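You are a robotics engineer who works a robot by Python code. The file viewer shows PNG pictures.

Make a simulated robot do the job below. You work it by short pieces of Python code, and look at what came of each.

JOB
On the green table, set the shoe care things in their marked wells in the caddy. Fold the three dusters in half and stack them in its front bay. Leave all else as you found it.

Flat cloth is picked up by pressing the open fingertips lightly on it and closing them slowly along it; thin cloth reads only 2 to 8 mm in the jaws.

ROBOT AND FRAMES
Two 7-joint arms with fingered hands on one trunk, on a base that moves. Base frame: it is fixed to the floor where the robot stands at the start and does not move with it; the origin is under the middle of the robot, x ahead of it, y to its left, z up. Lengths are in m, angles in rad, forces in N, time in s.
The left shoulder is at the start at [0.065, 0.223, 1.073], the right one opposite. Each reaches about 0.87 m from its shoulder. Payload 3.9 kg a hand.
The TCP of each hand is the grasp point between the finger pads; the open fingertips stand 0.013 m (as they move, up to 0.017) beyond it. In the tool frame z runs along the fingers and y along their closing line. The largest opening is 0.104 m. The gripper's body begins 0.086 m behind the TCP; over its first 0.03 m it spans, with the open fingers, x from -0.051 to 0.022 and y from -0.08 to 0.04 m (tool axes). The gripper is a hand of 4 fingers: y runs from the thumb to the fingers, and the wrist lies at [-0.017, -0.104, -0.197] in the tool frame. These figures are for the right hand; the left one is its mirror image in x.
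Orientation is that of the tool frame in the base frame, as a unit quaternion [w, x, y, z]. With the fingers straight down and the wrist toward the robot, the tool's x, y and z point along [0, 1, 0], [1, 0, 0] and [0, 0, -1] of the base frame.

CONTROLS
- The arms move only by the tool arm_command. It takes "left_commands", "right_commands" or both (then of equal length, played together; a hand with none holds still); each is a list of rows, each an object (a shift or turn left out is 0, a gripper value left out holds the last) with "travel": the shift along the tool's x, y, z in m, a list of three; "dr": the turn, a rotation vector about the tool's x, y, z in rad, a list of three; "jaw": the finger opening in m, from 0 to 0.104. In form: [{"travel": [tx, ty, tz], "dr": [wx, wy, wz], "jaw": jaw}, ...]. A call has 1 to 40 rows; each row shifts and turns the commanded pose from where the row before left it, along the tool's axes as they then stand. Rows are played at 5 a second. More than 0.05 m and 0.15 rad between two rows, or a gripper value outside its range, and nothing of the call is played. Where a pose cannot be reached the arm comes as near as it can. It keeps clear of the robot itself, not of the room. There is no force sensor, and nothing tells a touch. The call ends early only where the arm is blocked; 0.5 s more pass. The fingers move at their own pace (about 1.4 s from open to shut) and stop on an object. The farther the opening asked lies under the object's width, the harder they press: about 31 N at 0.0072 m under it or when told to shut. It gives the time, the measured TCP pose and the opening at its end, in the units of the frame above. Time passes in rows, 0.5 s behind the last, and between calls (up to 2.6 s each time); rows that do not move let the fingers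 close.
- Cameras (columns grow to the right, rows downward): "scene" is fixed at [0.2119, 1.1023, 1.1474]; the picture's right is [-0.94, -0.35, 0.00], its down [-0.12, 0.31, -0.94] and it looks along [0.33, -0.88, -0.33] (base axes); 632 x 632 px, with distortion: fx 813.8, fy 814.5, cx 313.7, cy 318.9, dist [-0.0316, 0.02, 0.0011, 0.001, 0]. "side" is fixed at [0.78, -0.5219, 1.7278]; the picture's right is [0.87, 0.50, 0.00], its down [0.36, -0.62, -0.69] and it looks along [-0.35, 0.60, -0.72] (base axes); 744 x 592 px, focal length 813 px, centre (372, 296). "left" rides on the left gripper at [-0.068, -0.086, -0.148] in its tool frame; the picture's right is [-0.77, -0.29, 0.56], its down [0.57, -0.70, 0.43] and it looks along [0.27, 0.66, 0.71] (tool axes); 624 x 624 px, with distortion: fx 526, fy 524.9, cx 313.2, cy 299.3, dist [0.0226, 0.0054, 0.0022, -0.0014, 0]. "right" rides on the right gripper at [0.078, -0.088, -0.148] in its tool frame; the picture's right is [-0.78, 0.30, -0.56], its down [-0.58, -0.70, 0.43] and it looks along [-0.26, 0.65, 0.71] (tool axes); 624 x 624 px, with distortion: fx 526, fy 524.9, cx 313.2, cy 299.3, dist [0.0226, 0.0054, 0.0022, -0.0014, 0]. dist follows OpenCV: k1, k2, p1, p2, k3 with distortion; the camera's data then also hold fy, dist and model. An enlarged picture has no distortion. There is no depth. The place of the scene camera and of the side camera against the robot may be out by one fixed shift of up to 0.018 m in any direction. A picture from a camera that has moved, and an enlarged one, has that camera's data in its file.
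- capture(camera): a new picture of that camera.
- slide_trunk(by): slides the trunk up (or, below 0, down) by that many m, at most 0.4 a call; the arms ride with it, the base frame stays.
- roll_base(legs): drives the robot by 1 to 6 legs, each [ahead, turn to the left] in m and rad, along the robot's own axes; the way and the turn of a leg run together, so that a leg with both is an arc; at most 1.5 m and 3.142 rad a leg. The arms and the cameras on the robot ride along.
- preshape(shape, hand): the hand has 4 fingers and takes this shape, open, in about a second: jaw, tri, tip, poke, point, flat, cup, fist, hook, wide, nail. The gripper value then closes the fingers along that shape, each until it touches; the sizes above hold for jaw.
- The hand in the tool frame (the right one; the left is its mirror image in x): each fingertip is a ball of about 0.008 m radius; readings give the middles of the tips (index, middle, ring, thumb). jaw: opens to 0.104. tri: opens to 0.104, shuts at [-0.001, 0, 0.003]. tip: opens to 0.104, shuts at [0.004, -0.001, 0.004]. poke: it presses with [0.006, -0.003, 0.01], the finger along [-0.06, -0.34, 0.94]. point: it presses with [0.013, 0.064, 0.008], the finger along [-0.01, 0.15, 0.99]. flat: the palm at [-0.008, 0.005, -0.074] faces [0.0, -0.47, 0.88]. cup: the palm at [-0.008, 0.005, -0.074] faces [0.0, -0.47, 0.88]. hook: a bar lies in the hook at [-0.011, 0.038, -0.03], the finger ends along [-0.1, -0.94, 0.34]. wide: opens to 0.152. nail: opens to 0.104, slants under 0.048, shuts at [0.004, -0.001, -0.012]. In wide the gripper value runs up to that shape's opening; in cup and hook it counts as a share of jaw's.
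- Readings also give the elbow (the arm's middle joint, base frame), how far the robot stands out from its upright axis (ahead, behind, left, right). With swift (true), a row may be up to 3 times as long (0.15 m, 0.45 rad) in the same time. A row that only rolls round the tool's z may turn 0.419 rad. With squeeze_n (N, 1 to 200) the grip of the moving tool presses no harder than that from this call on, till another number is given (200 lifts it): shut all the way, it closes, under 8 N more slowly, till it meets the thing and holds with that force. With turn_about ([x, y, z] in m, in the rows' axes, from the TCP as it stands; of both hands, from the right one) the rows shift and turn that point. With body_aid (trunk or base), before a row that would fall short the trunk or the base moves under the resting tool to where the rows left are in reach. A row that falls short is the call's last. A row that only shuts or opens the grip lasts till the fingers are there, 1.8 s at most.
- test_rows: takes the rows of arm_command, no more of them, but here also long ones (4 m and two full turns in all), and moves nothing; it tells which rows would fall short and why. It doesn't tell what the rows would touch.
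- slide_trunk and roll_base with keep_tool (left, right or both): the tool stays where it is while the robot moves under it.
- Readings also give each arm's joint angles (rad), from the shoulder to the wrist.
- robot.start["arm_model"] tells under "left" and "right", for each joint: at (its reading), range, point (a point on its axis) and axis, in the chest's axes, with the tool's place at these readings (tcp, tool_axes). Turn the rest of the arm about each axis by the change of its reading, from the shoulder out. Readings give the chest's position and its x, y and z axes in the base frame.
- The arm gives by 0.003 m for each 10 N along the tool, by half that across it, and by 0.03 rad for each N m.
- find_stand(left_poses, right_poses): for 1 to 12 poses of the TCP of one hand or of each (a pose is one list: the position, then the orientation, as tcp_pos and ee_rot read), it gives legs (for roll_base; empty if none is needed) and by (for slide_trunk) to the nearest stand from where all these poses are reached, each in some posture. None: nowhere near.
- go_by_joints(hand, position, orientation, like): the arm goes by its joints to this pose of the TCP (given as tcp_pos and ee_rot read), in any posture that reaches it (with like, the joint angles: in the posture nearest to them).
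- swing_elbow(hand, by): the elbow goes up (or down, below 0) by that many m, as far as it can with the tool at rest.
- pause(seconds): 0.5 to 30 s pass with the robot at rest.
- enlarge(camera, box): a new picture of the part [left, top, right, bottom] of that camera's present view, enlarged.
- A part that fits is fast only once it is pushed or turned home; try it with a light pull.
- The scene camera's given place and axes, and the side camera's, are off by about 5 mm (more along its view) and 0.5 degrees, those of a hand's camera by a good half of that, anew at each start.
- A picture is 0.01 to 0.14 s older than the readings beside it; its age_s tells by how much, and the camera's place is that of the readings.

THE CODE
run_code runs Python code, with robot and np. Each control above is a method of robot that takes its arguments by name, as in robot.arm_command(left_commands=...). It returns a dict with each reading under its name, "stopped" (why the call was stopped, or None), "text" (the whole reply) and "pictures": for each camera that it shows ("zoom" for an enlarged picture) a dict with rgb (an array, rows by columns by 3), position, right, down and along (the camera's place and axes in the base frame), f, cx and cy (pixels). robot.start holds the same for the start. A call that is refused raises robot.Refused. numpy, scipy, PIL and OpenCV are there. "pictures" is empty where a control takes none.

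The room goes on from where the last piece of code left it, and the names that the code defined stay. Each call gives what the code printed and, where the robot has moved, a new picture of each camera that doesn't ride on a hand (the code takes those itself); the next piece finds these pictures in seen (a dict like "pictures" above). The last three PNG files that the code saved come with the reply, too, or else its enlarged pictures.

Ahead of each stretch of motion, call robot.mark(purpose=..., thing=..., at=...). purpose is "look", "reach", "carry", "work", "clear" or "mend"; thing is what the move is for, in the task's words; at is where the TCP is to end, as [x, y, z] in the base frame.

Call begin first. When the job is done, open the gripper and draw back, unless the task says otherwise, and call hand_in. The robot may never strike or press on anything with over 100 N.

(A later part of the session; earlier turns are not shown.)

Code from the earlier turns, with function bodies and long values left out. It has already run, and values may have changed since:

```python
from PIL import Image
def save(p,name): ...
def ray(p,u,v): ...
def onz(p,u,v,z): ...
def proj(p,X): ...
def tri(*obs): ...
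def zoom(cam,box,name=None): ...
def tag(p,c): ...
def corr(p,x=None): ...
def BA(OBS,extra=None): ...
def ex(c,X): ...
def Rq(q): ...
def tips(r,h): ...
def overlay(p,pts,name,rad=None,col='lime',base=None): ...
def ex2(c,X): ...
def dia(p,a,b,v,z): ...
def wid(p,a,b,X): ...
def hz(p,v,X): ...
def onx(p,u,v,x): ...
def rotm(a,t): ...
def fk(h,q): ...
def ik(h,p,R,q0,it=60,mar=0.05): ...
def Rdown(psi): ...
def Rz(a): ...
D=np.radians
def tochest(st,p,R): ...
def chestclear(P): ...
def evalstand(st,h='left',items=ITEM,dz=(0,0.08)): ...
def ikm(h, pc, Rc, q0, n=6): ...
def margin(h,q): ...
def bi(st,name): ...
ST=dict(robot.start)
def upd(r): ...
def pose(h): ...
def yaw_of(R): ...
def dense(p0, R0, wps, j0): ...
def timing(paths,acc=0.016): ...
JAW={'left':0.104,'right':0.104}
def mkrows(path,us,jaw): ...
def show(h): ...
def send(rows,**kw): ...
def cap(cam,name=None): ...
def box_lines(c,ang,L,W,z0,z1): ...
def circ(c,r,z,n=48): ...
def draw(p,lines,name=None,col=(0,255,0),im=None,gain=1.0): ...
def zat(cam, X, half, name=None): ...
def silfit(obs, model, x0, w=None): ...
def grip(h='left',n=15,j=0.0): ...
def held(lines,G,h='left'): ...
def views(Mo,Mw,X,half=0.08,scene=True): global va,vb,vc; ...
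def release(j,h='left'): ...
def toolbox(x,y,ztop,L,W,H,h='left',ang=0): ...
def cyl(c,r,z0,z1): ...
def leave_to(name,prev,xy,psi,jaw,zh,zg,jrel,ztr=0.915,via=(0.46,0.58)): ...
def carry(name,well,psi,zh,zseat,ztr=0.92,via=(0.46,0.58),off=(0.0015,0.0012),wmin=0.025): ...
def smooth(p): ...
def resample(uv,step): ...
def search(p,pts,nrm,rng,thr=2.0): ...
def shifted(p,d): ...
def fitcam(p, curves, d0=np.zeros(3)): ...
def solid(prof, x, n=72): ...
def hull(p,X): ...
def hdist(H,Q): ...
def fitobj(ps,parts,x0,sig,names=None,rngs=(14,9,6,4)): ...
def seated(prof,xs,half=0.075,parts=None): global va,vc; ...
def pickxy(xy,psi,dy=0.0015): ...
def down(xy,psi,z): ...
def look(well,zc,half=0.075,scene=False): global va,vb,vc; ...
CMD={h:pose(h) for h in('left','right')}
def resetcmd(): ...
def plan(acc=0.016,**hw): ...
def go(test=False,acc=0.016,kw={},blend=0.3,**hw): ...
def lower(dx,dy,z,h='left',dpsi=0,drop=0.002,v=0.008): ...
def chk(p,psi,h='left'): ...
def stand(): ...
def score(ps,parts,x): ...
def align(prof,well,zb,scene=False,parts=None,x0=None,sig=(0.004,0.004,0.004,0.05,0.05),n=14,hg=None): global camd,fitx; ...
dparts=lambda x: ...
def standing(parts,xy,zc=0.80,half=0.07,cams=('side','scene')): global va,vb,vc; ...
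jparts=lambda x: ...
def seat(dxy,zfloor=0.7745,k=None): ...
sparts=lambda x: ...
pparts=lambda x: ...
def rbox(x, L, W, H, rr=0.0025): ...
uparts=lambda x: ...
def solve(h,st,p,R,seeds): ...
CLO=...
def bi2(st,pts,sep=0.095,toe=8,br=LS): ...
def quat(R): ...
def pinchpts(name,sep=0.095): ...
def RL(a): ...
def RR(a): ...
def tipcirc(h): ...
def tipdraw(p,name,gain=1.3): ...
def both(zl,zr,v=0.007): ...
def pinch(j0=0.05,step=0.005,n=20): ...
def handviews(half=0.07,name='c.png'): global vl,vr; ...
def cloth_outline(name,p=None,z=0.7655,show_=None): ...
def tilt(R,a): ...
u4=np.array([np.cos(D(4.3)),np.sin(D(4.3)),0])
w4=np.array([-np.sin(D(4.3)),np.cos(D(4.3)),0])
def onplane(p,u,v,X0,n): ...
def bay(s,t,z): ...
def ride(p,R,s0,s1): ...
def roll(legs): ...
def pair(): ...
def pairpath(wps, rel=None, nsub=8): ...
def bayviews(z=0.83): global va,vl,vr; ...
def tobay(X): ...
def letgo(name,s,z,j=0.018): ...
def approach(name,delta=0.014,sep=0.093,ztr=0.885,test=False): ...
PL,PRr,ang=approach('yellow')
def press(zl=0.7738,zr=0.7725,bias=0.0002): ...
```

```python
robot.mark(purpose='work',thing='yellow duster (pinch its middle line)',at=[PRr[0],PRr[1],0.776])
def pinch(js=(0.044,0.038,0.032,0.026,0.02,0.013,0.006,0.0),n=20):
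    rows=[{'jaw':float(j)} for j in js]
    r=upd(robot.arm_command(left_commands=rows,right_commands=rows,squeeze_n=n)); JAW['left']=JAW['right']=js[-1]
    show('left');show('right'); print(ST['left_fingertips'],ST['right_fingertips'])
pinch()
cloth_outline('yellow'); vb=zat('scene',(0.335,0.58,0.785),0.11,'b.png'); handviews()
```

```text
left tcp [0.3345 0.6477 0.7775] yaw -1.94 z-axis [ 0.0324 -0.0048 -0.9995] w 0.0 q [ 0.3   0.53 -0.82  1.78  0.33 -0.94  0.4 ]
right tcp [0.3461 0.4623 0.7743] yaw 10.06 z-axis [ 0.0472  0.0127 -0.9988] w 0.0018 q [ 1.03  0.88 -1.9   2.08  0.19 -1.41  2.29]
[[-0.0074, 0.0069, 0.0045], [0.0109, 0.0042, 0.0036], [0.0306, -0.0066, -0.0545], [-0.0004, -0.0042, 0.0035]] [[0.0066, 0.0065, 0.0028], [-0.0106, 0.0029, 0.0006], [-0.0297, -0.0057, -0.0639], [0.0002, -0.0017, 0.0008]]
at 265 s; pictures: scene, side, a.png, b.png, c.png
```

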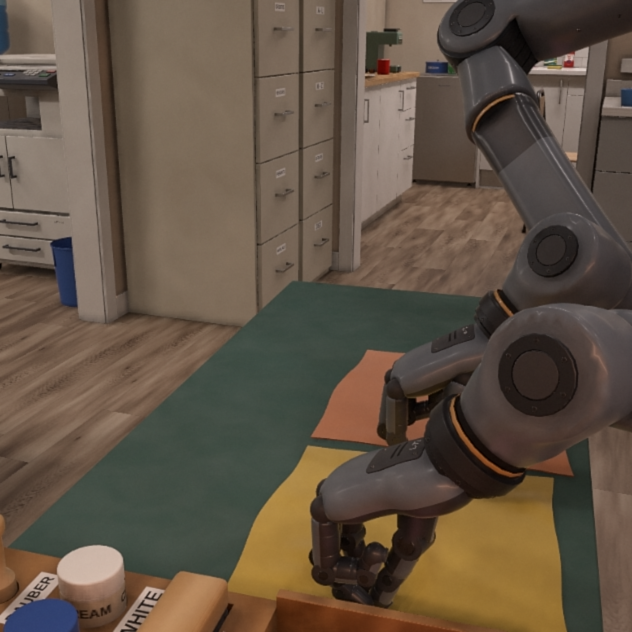

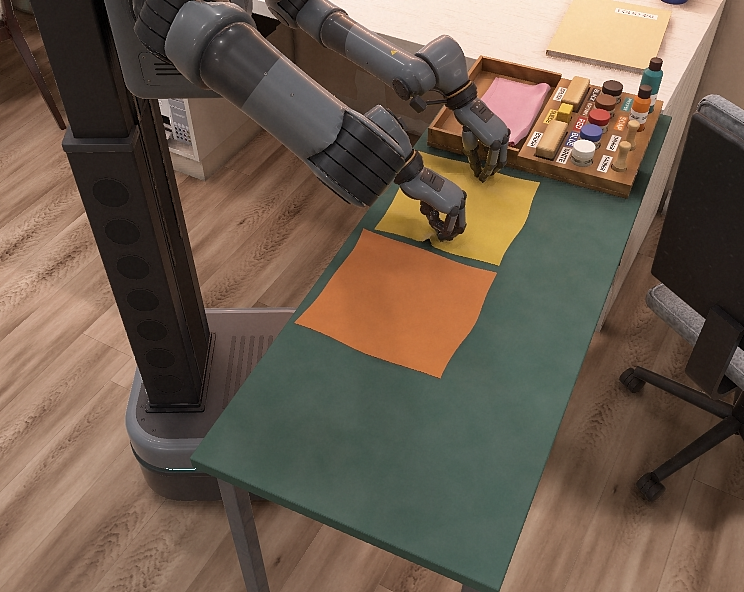

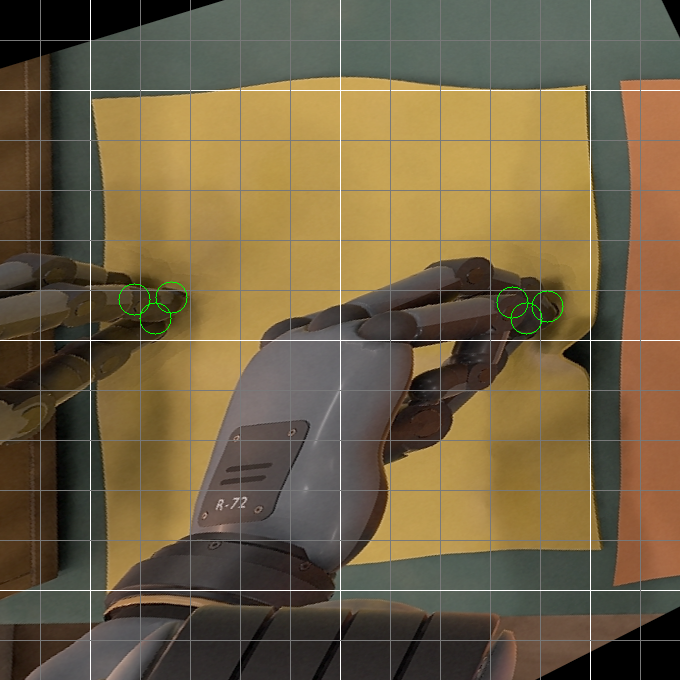

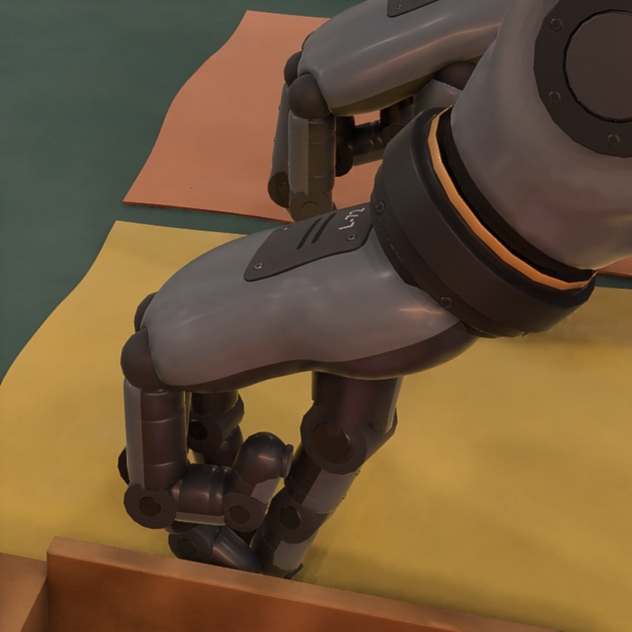

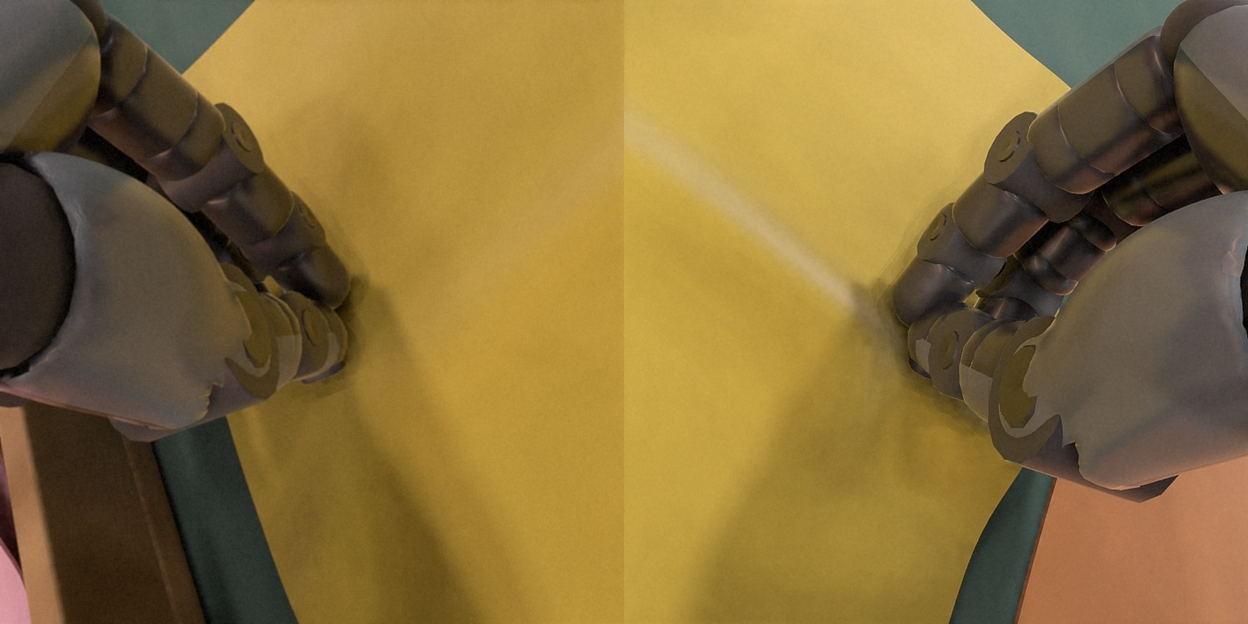

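```python
cy=CLO['yellow'].mean(0)
def cp(name,s,t): return CLO[name].mean(0)+s*u4+t*w4
PL=cp('yellow',0.002,0.093); PRr=cp('yellow',0.015,-0.094)
robot.mark(purpose='mend',thing='yellow duster (pinch slid; pinch again)',at=[PRr[0],PRr[1],0.776])
go(blend=0,**{h:[dict(p=np.r_[CMD[h][0][:2],0.789],v=0.012)] for h in CMD})
pl=plan(left=[dict(p=(PL[0],PL[1],0.789),R=tilt(RL(ang),0.018))],right=[dict(p=(PRr[0],PRr[1],0.789),R=tilt(RR(ang),0.02))])
rows={h:pl[h][0]+[{}] for h in pl}
for h in rows: rows[h][0]['jaw']=0.056; CMD[h]=(pl[h][1][-1],pl[h][2][-1].as_matrix())
send(rows)
for h in CMD: print(h,tips(ST,h)[[0,1,3],2],ST[h+'_fingertips'])
cloth_outline('yellow'); handviews(0.09)
```

```text
rows 2
left tcp [0.3328 0.6484 0.7894] yaw -1.94 z-axis [ 0.0268 -0.0047 -0.9996] w 0.0 q [ 0.3   0.54 -0.81  1.82  0.34 -0.97  0.4 ]
right tcp [0.3456 0.4631 0.7895] yaw 10.06 z-axis [ 0.0446  0.0096 -0.999 ] w 0.0 q [ 1.05  0.91 -1.88  2.13  0.22 -1.43  2.27]
left tcp [0.3213 0.6475 0.7893] yaw -1.95 z-axis [ 0.0156  0.0011 -0.9999] w 0.055 q [ 0.28  0.56 -0.81  1.86  0.34 -0.99  0.41]
right tcp [0.3476 0.4619 0.7895] yaw 10.14 z-axis [ 0.0241  0.0007 -0.9997] w 0.0542 q [ 1.07  0.92 -1.89  2.13  0.25 -1.41  2.27]
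left [0.7863 0.786  0.7855] [[-0.0099, 0.0346, 0.0035], [0.0111, 0.0358, 0.0039], [0.0304, -0.0073, -0.0539], [0.0014, -0.0371, 0.0032]]
right [0.7861 0.7863 0.7861] [[0.0099, 0.0351, 0.0042], [-0.0106, 0.0361, 0.0041], [-0.0293, -0.0067, -0.0533], [0.0002, -0.0364, 0.0025]]
at 267 s; pictures: scene, side, a.png, c.png
```

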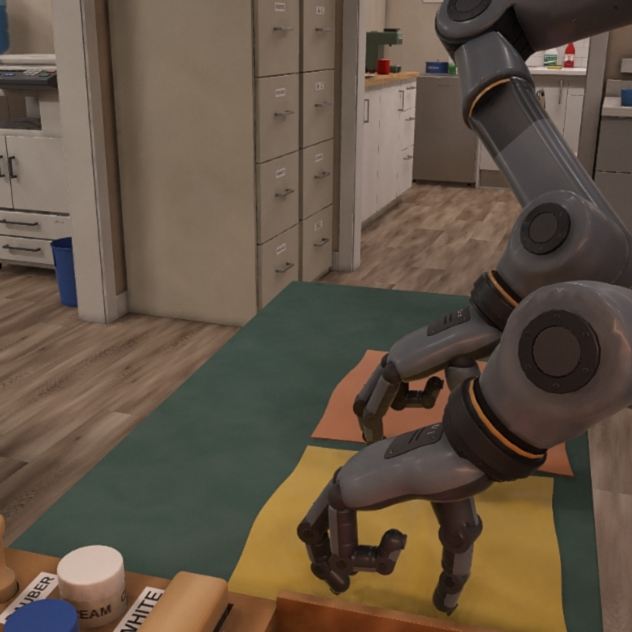

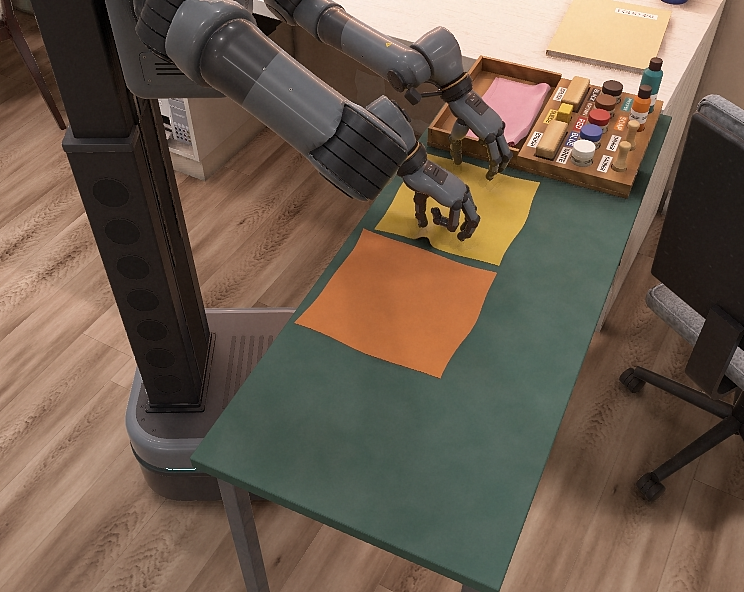

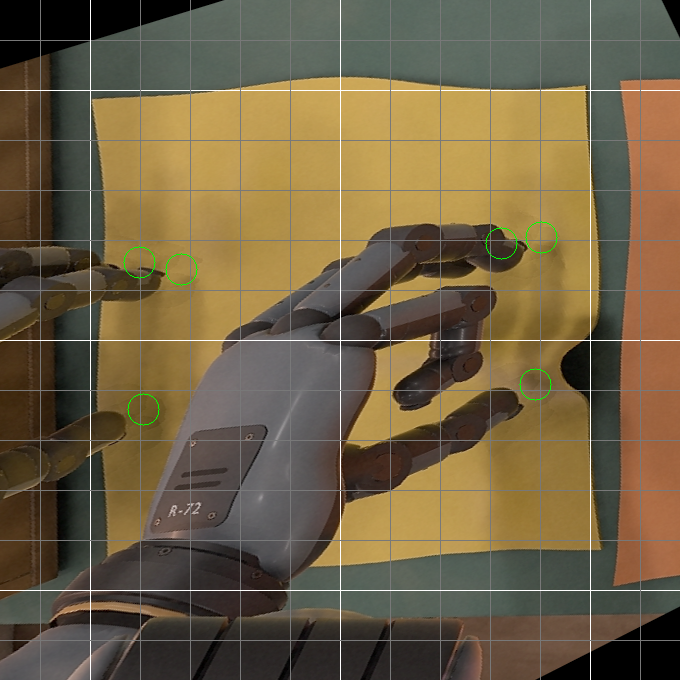

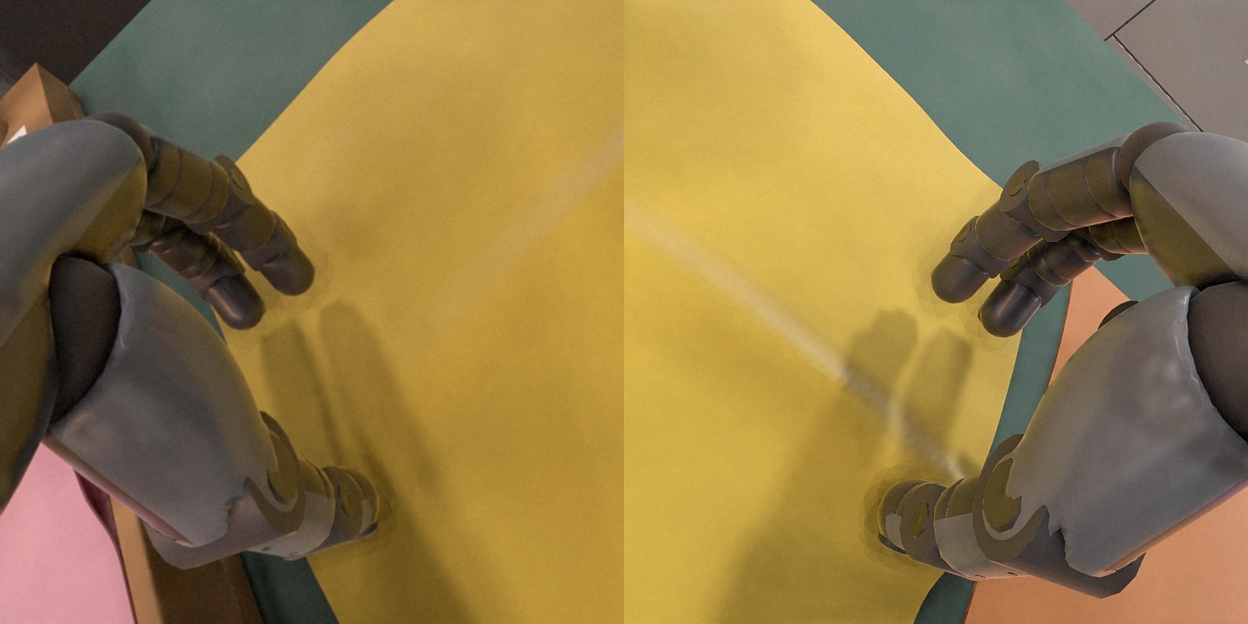

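```python
press(0.7717,0.7706,bias=-0.0004)
robot.mark(purpose='work',thing='yellow duster (pinch its middle line)',at=[PRr[0],PRr[1],0.776])
pinch(js=(0.051,0.047,0.043,0.039,0.035,0.031))
cloth_outline('yellow'); handviews()
```

```text
rows 3
left tcp [0.3217 0.6478 0.7767] yaw -1.62 z-axis [ 0.0084 -0.0029 -1.    ] w 0.0564 q [ 0.28  0.55 -0.82  1.81  0.33 -0.96  0.4 ]
right tcp [0.3474 0.4621 0.7754] yaw 9.98 z-axis [ 0.0136  0.0069 -0.9999] w 0.0556 q [ 1.04  0.9  -1.89  2.08  0.24 -1.38  2.27]
left short by 0.005 tips z [0.7735 0.7739 0.7732] [[-0.0099, 0.0346, 0.0035], [0.011, 0.0351, 0.0031], [0.0304, -0.0073, -0.0539], [0.0014, -0.0371, 0.0032]]
right short by 0.0048 tips z [0.7718 0.7718 0.7724] [[0.0099, 0.0351, 0.0042], [-0.0106, 0.0361, 0.0041], [-0.0293, -0.0067, -0.0533], [0.0002, -0.0364, 0.0025]]
left tcp [0.3228 0.6466 0.7768] yaw -1.78 z-axis [ 0.0099 -0.0016 -0.9999] w 0.0312 q [ 0.28  0.54 -0.82  1.81  0.33 -0.96  0.4 ]
right tcp [0.3489 0.4637 0.7751] yaw 10.14 z-axis [ 0.0151  0.0056 -0.9999] w 0.0322 q [ 1.04  0.89 -1.89  2.08  0.24 -1.38  2.27]
[[-0.009, 0.0227, 0.0041], [0.0108, 0.0228, 0.0035], [0.0304, -0.0073, -0.0539], [0.0, -0.0238, 0.003]] [[0.0083, 0.0238, 0.0044], [-0.0114, 0.0238, 0.0038], [-0.0293, -0.0067, -0.0533], [0.0001, -0.0238, 0.0014]]
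at 272 s; pictures: scene, side, a.png, c.png
```

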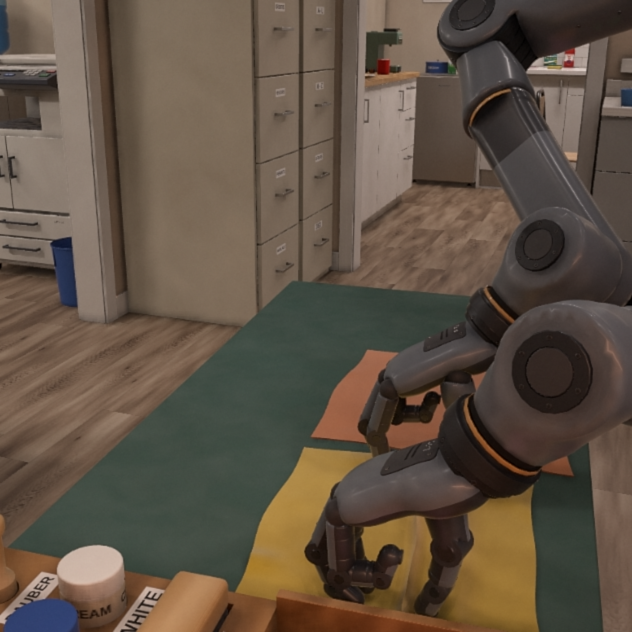

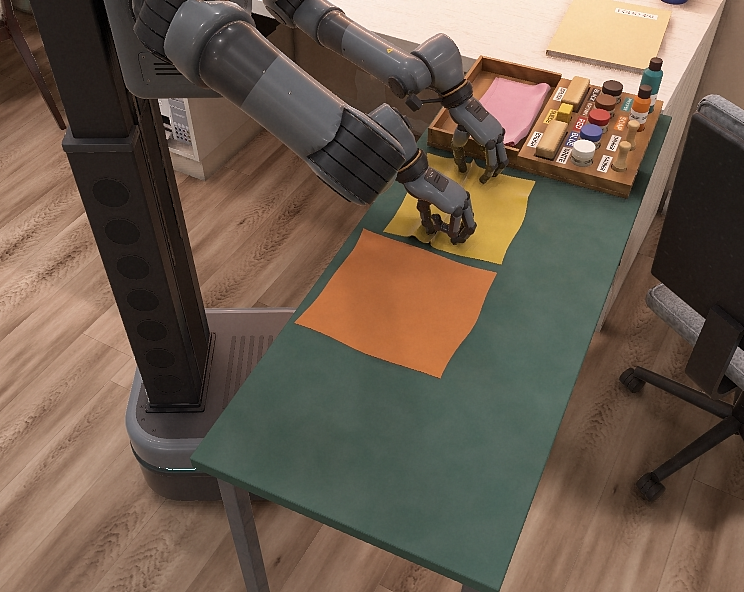

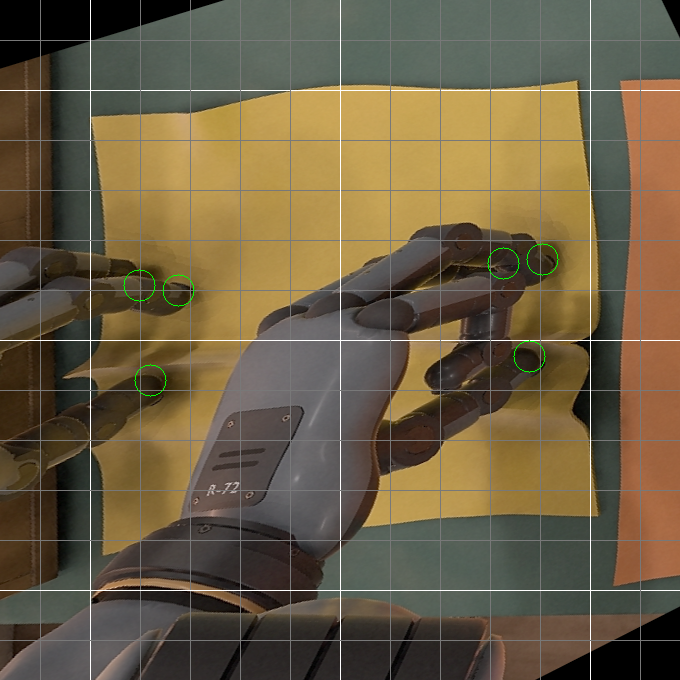

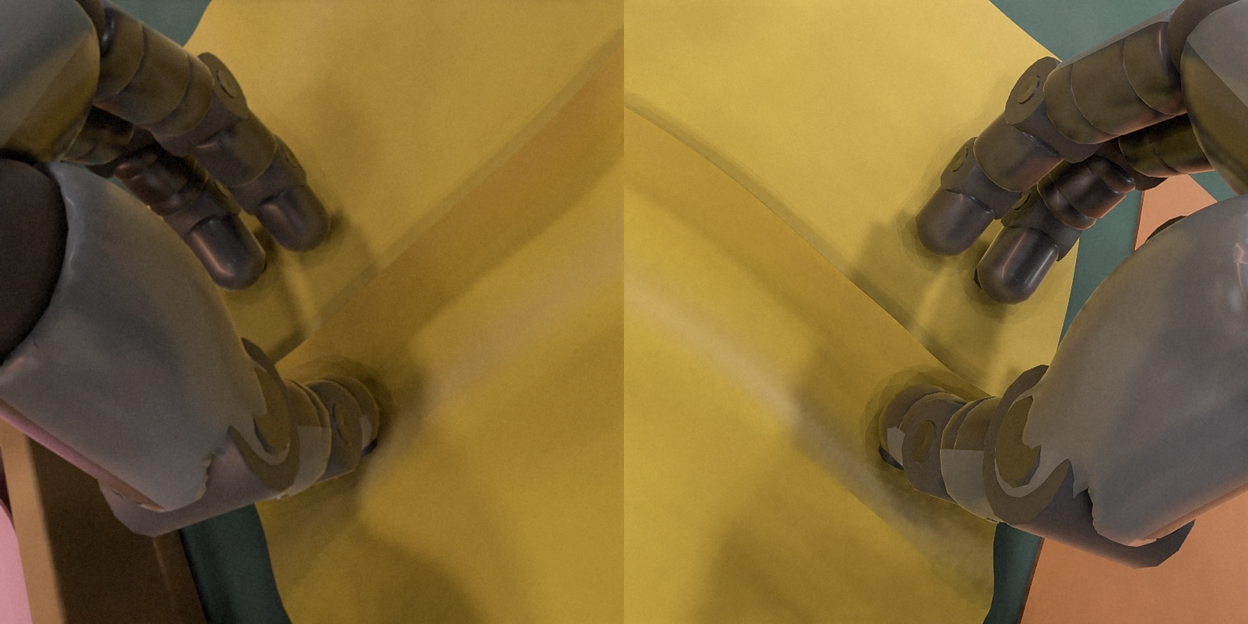

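```python
def pinch_fwd(j0,js,n=20,share=0.5):
    rows=[];last=j0
    for j in js:
        rows.append({'jaw':float(j),'travel':[0,float(share*(last-j)),0]}); last=j
    rows+=[{},{}]
    r=upd(robot.arm_command(left_commands=rows,right_commands=rows,squeeze_n=n)); JAW['left']=JAW['right']=js[-1]
    for h in CMD:
        p,R=CMD[h]; CMD[h]=(p+R[:,1]*share*(j0-js[-1]),R); show(h)
        t=np.array(ST[h+'_fingertips']); print('  thumb to index, middle',np.linalg.norm(t[:2]-t[3],axis=1).round(4),t[[0,1,3]].tolist())
pinch_fwd(0.031,(0.027,0.023,0.019,0.015,0.011,0.007,0.0035,0.0),share=0.42)
cloth_outline('yellow'); handviews()
```

```text
left tcp [0.3332 0.6453 0.7769] yaw -1.70 z-axis [ 0.0042 -0.0015 -1.    ] w 0.0 q [ 0.31  0.52 -0.83  1.77  0.34 -0.97  0.4 ]
  thumb to index, middle [0.0096 0.0125] [[-0.006, 0.004, 0.0036], [0.0114, 0.0006, 0.0017], [-0.0002, -0.0036, 0.0035]]
right tcp [0.3574 0.4652 0.7747] yaw 10.39 z-axis [ 0.0136  0.0069 -0.9999] w 0.0026 q [ 1.04  0.9  -1.88  2.06  0.24 -1.35  2.25]
  thumb to index, middle [0.0103 0.0129] [[0.0069, 0.0078, 0.0032], [-0.0112, 0.0032, 0.0013], [0.0012, 0.0005, -0.0012]]
at 275 s; pictures: scene, side, a.png, c.png
```

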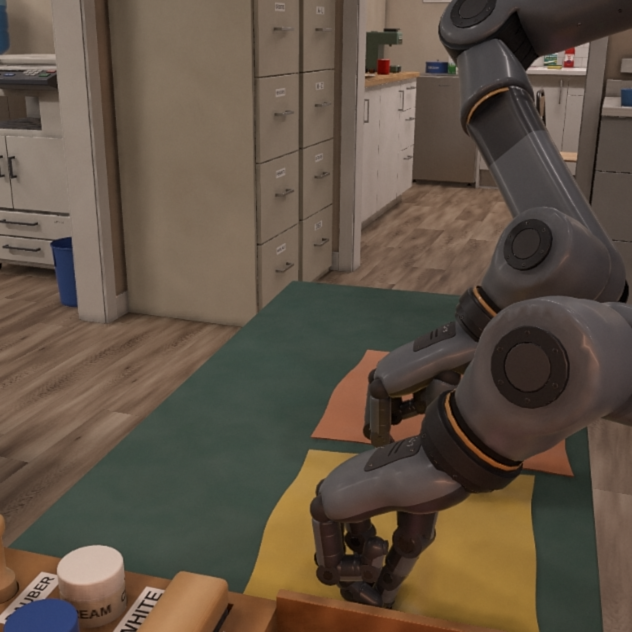

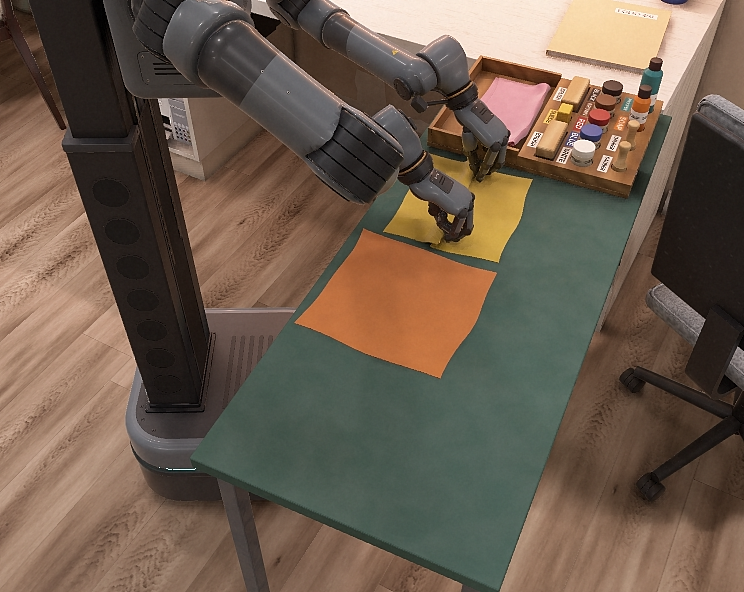

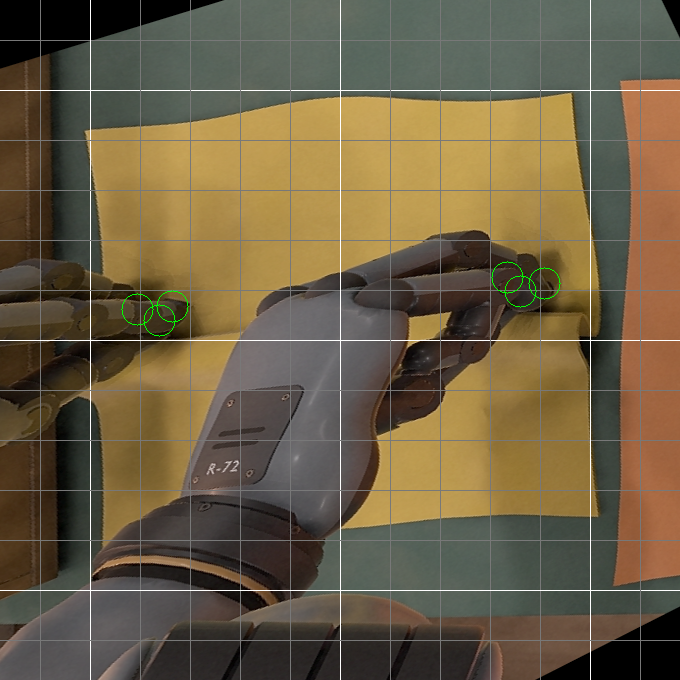

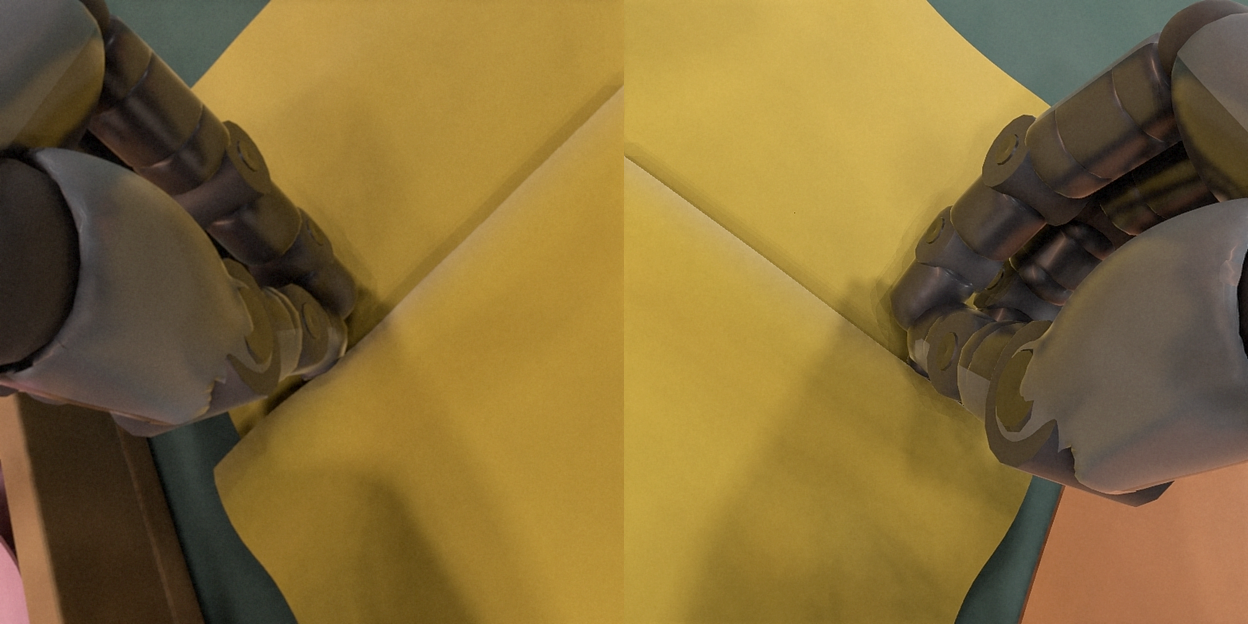

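```python
PL=cp('yellow',-0.002,0.091); PRr=cp('yellow',0.008,-0.095)
robot.mark(purpose='mend',thing='yellow duster (thumbs slid over the ridge; pinch again)',at=[PRr[0],PRr[1],0.776])
def hoverto(PL,PRr,j,z=0.808,tl=0.008,tr=0.016):
    W={h:[dict(p=np.r_[CMD[h][0][:2],z-0.004],v=0.014,b=0.004),dict(p=(P[0],P[1],z),R=R,v=0.014)] for h,P,R in(('left',PL,tilt(RL(ang),tl)),('right',PRr,tilt(RR(ang),tr)))}
    pl=plan(**W); rows={h:pl[h][0]+[{},{}] for h in pl}
    for h in rows: rows[h][min(2,len(rows[h])-3)]['jaw']=j; CMD[h]=(pl[h][1][-1],pl[h][2][-1].as_matrix())
    send(rows)
    for h in CMD: print(h,tips(ST,h)[[0,1,3],2],ST[h+'_fingertips'])
hoverto(PL,PRr,0.075)
cloth_outline('yellow'); vb=zat('side',cp('yellow',0,-0.09),0.11,'b.png'); handviews(0.12)
```

```text
left tcp [0.3183 0.6452 0.8081] yaw -1.62 z-axis [ 0.0085  0.0027 -1.    ] w 0.0728 q [ 0.28  0.57 -0.8   1.92  0.34 -1.05  0.42]
right tcp [0.341  0.4603 0.808 ] yaw 10.14 z-axis [ 0.0097  0.0023 -1.    ] w 0.0752 q [ 1.09  0.95 -1.87  2.2   0.28 -1.44  2.26]
left [0.804  0.8041 0.805 ] [[-0.0112, 0.0447, 0.0044], [0.0116, 0.0452, 0.0044], [0.0297, -0.007, -0.0543], [0.0004, -0.0469, 0.0027]]
right [0.8047 0.8047 0.8041] [[0.0107, 0.0448, 0.0038], [-0.0115, 0.0445, 0.0037], [-0.0302, -0.0063, -0.0537], [0.0004, -0.0464, 0.0034]]
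Traceback (most recent call last):
  File "code90", line 11, in <module>
    cloth_outline('yellow'); vb=zat('side',cp('yellow',0,-0.09),0.11,'b.png'); handviews(0.12)
                                                                               ~~~~~~~~~^^^^^^
  File "code67", line 11, in handviews
    vl=zat('left',tips(ST,'left')[[0,3]].mean(0),half); vr=zat('right',tips(ST,'right')[[0,3]].mean(0),half)
  File "code19", line 23, in zat
    z=tag(zoom(cam,[round(u-h),round(v-hv),round(u+h),round(v+hv)],name),cam); z['tcp']={h_:pose(h_) for h_ in('left','right')}
          ~~~~^^^^^^^^^^^^^^^^^^^^^^^^^^^^^^^^^^^^^^^^^^^^^^^^^^^^^^^^^^
  File "code3", line 29, in zoom
    r=robot.enlarge(camera=cam,box=[int(b) for b in box]); z=r['pictures']['zoom']
Refused: -63 is not a number from 0 to 624
at 276 s; pictures: scene, side, a.png, b.png
```

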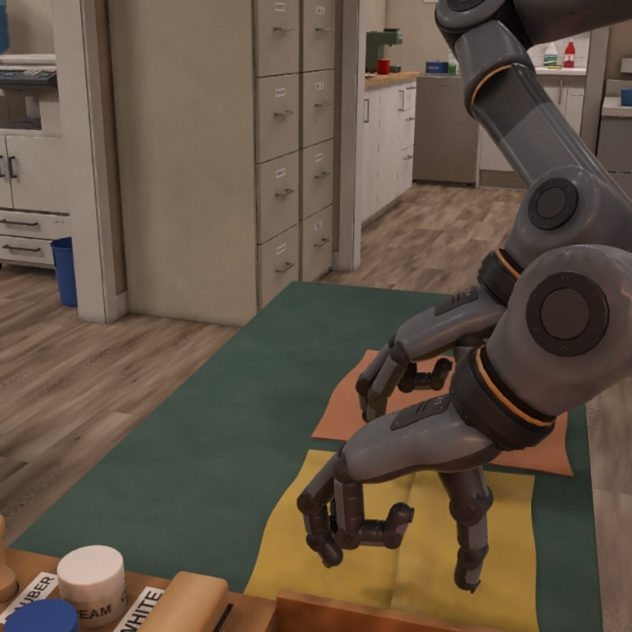

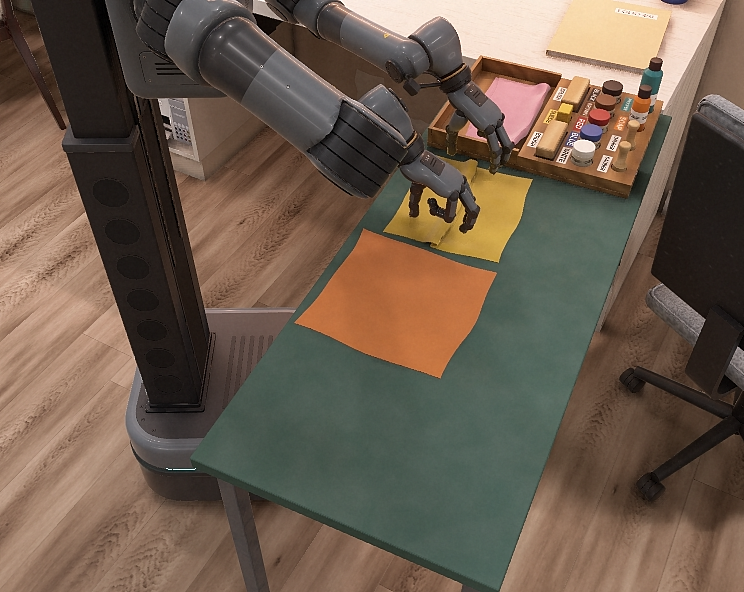

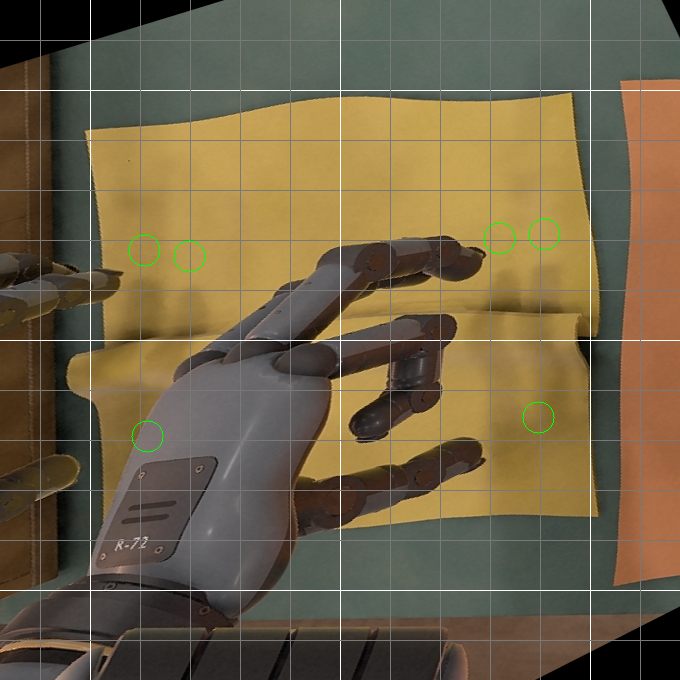

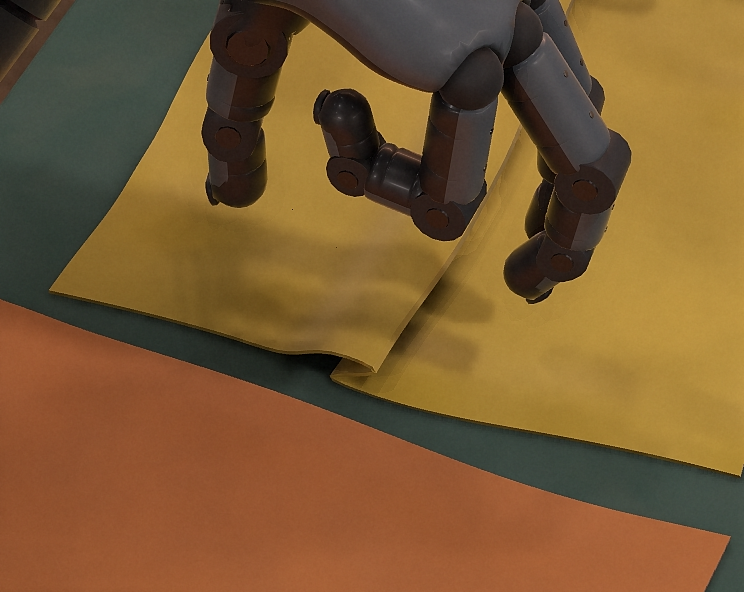

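```python
PL=cp('yellow',-0.004,0.091); PRr=cp('yellow',0.003,-0.095)
robot.mark(purpose='mend',thing='yellow duster (smooth the pleat out)',at=[PRr[0],PRr[1],0.776])
go(blend=0,left=[dict(p=(PL[0],PL[1],0.786),R=tilt(RL(ang),0.014),j=0.058,v=0.01,b=0),dict(p=(PL[0],PL[1],0.7728),v=0.006)],right=[dict(p=(PRr[0],PRr[1],0.786),R=tilt(RR(ang),0.018),j=0.058,v=0.01,b=0),dict(p=(PRr[0],PRr[1],0.7715),v=0.006)])
pinch(js=(0.066,0.074,0.082,0.090,0.097,0.104))
cloth_outline('yellow'); vb=zat('side',cp('yellow',0,-0.03),0.16,'b.png')
```

```text
rows 5
left tcp [0.3159 0.6448 0.7768] yaw -1.62 z-axis [ 0.0127  0.0012 -0.9999] w 0.0544 q [ 0.25  0.55 -0.82  1.84  0.31 -0.97  0.41]
right tcp [0.3363 0.4604 0.7751] yaw 10.14 z-axis [ 0.0192  0.0074 -0.9998] w 0.0552 q [ 1.04  0.88 -1.91  2.1   0.22 -1.4   2.3 ]
left tcp [0.3157 0.6444 0.7756] yaw -1.78 z-axis [ 0.0254 -0.0004 -0.9997] w 0.095 q [ 0.25  0.55 -0.82  1.84  0.3  -0.95  0.41]
right tcp [0.3363 0.4607 0.774 ] yaw 10.14 z-axis [ 0.0279  0.0053 -0.9996] w 0.0896 q [ 1.04  0.88 -1.92  2.1   0.22 -1.42  2.3 ]
[[-0.0116, 0.0562, 0.0026], [0.0113, 0.0591, 0.0046], [0.0297, -0.007, -0.0543], [-0.0008, -0.0605, 0.0013]] [[0.0118, 0.0588, 0.0035], [-0.011, 0.06, 0.0044], [-0.0302, -0.0063, -0.0537], [0.0006, -0.0556, 0.0014]]
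at 285 s; pictures: scene, side, a.png, b.png
```

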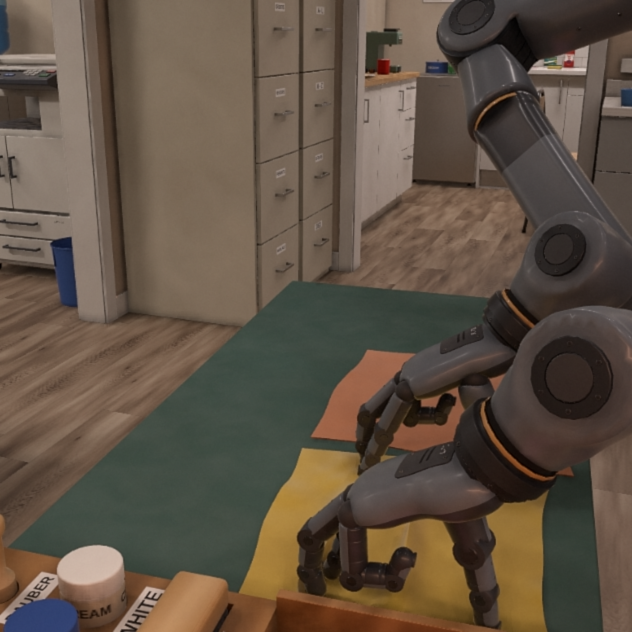

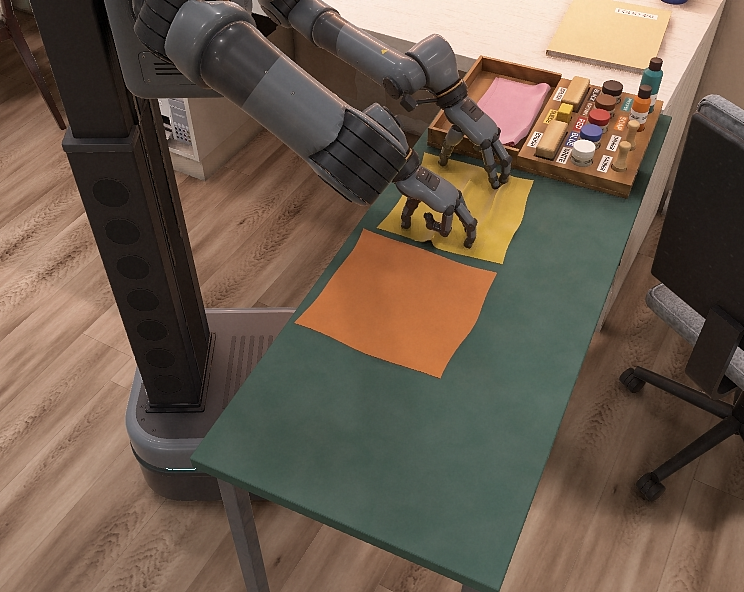

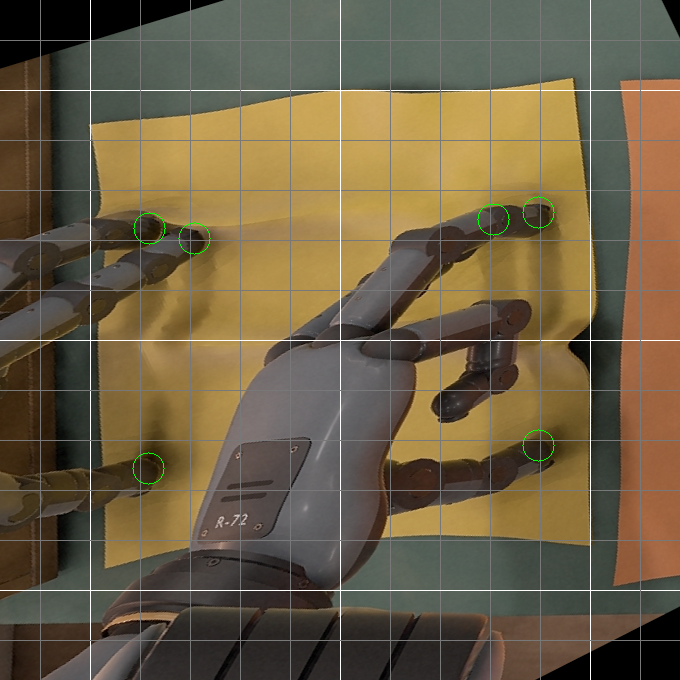

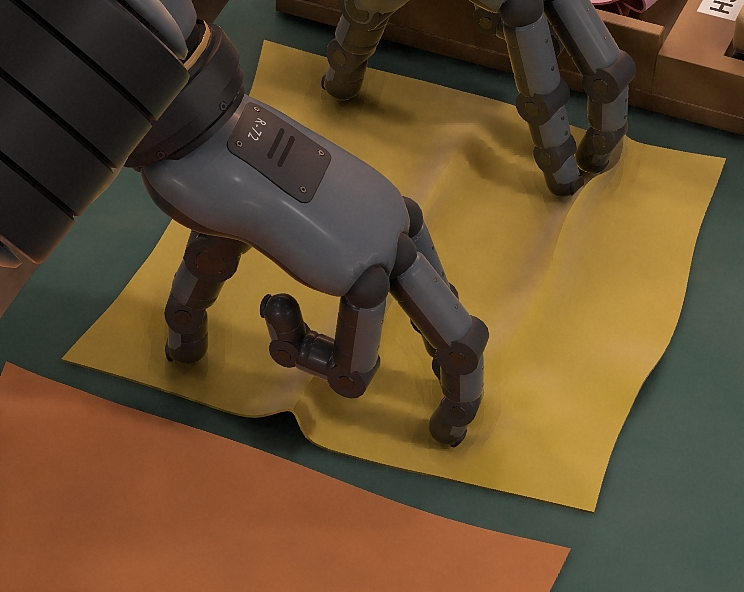

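```python
W={}
for h in CMD:
    p,R=CMD[h]; R2=tilt(R,0.06); p2=p+[0,0,0.0036]
    W[h]=[dict(p=p2,R=R2,b=0,v=0.008),dict(p=p2-0.028*u4,v=0.006)]
go(blend=0,**W)
for h in CMD: print(h,'short',pose(h)[0][2]-CMD[h][0][2],tips(ST,h)[[0,1,3],2])
cloth_outline('yellow'); vb=zat('side',cp('yellow',0,-0.03),0.16,'b.png')
```

```text
rows 8
left tcp [0.2871 0.6426 0.7779] yaw -1.86 z-axis [ 0.0678 -0.0039 -0.9977] w 0.092 q [ 0.13  0.61 -0.8   1.94  0.24 -0.9   0.42]
right tcp [0.3097 0.4579 0.7775] yaw 10.06 z-axis [ 0.0709  0.0162 -0.9974] w 0.0896 q [ 1.    0.84 -1.93  2.14  0.14 -1.53  2.35]
left short 0.0014999999999999458 [0.7791 0.7773 0.7726]
right short 0.0023999999999999577 [0.7783 0.7774 0.7724]
at 290 s; pictures: scene, side, a.png, b.png
```

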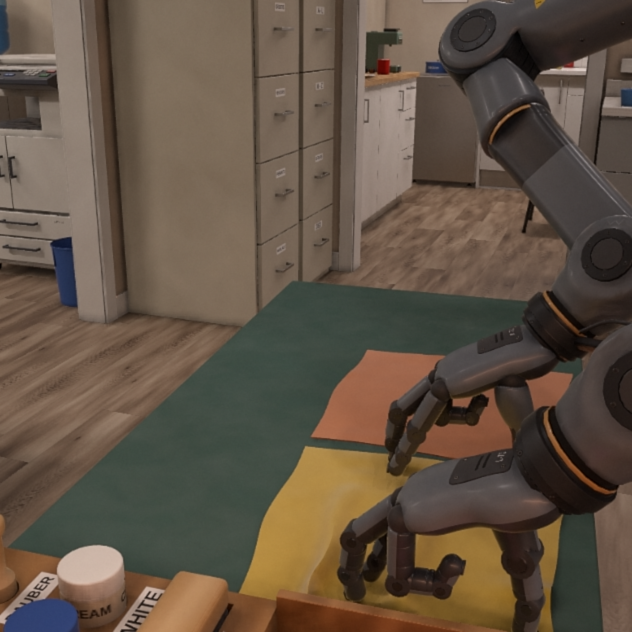

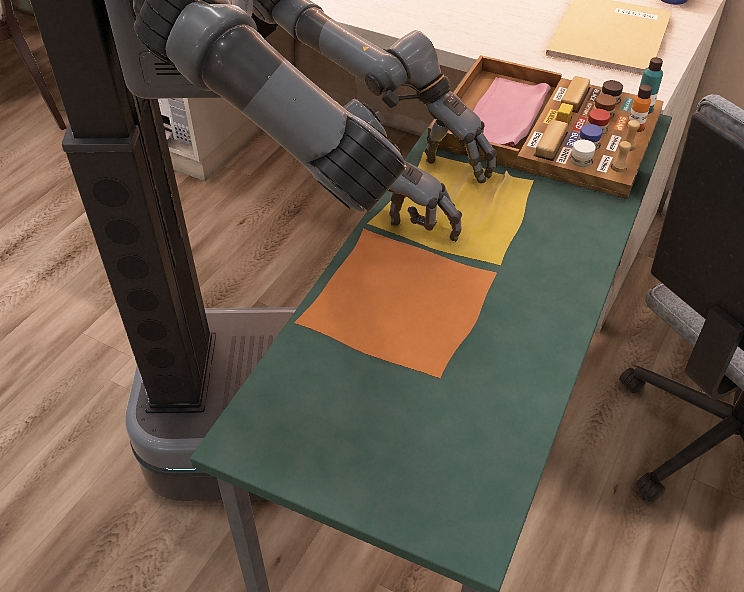

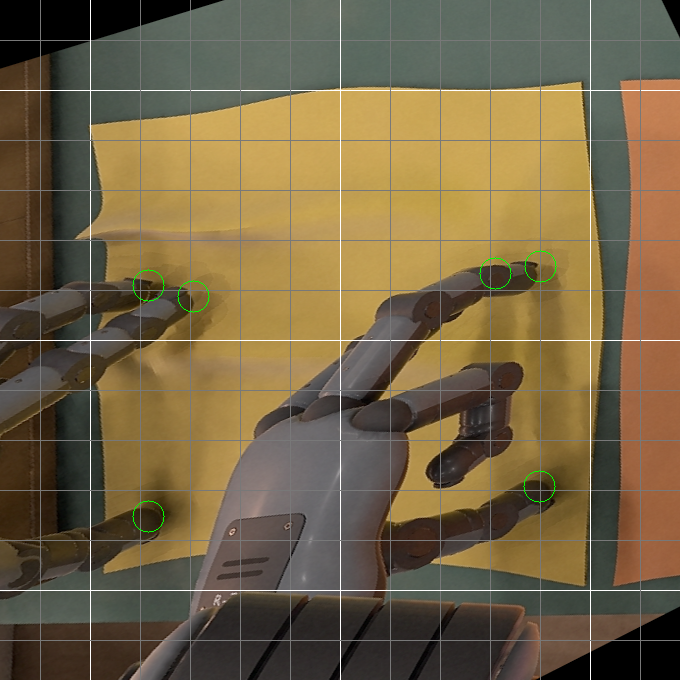

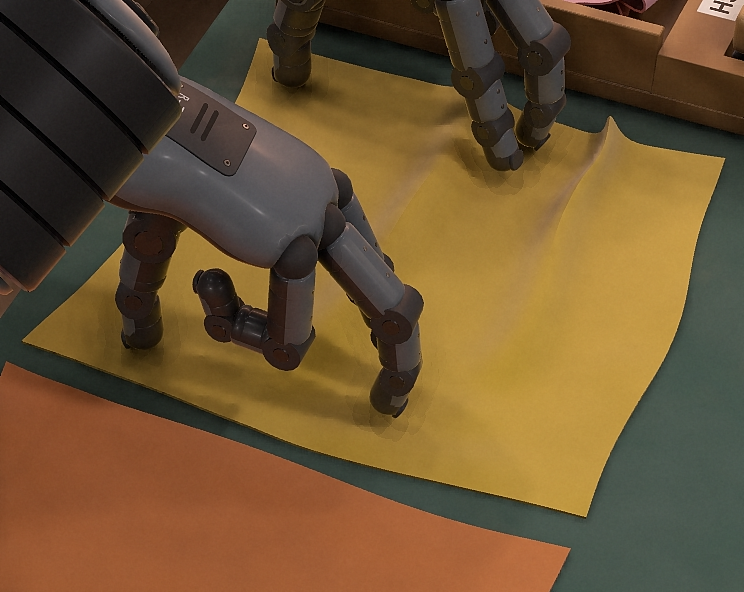

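```python
va=zat('side',cp('yellow',0.0,0.07),0.09); draw(va,[],'a.png',gain=1.4)
vl=cap('left'); vr=cap('right'); Image.fromarray(np.hstack([draw(vl,[],gain=1.2),draw(vr,[],gain=1.2)])).save('c.png')
vb=tag(zoom('scene',[250,420,560,632]),'scene'); draw(vb,[],'b.png',gain=1.4)
```

```text
at 293 s; pictures: a.png, c.png, b.png
```

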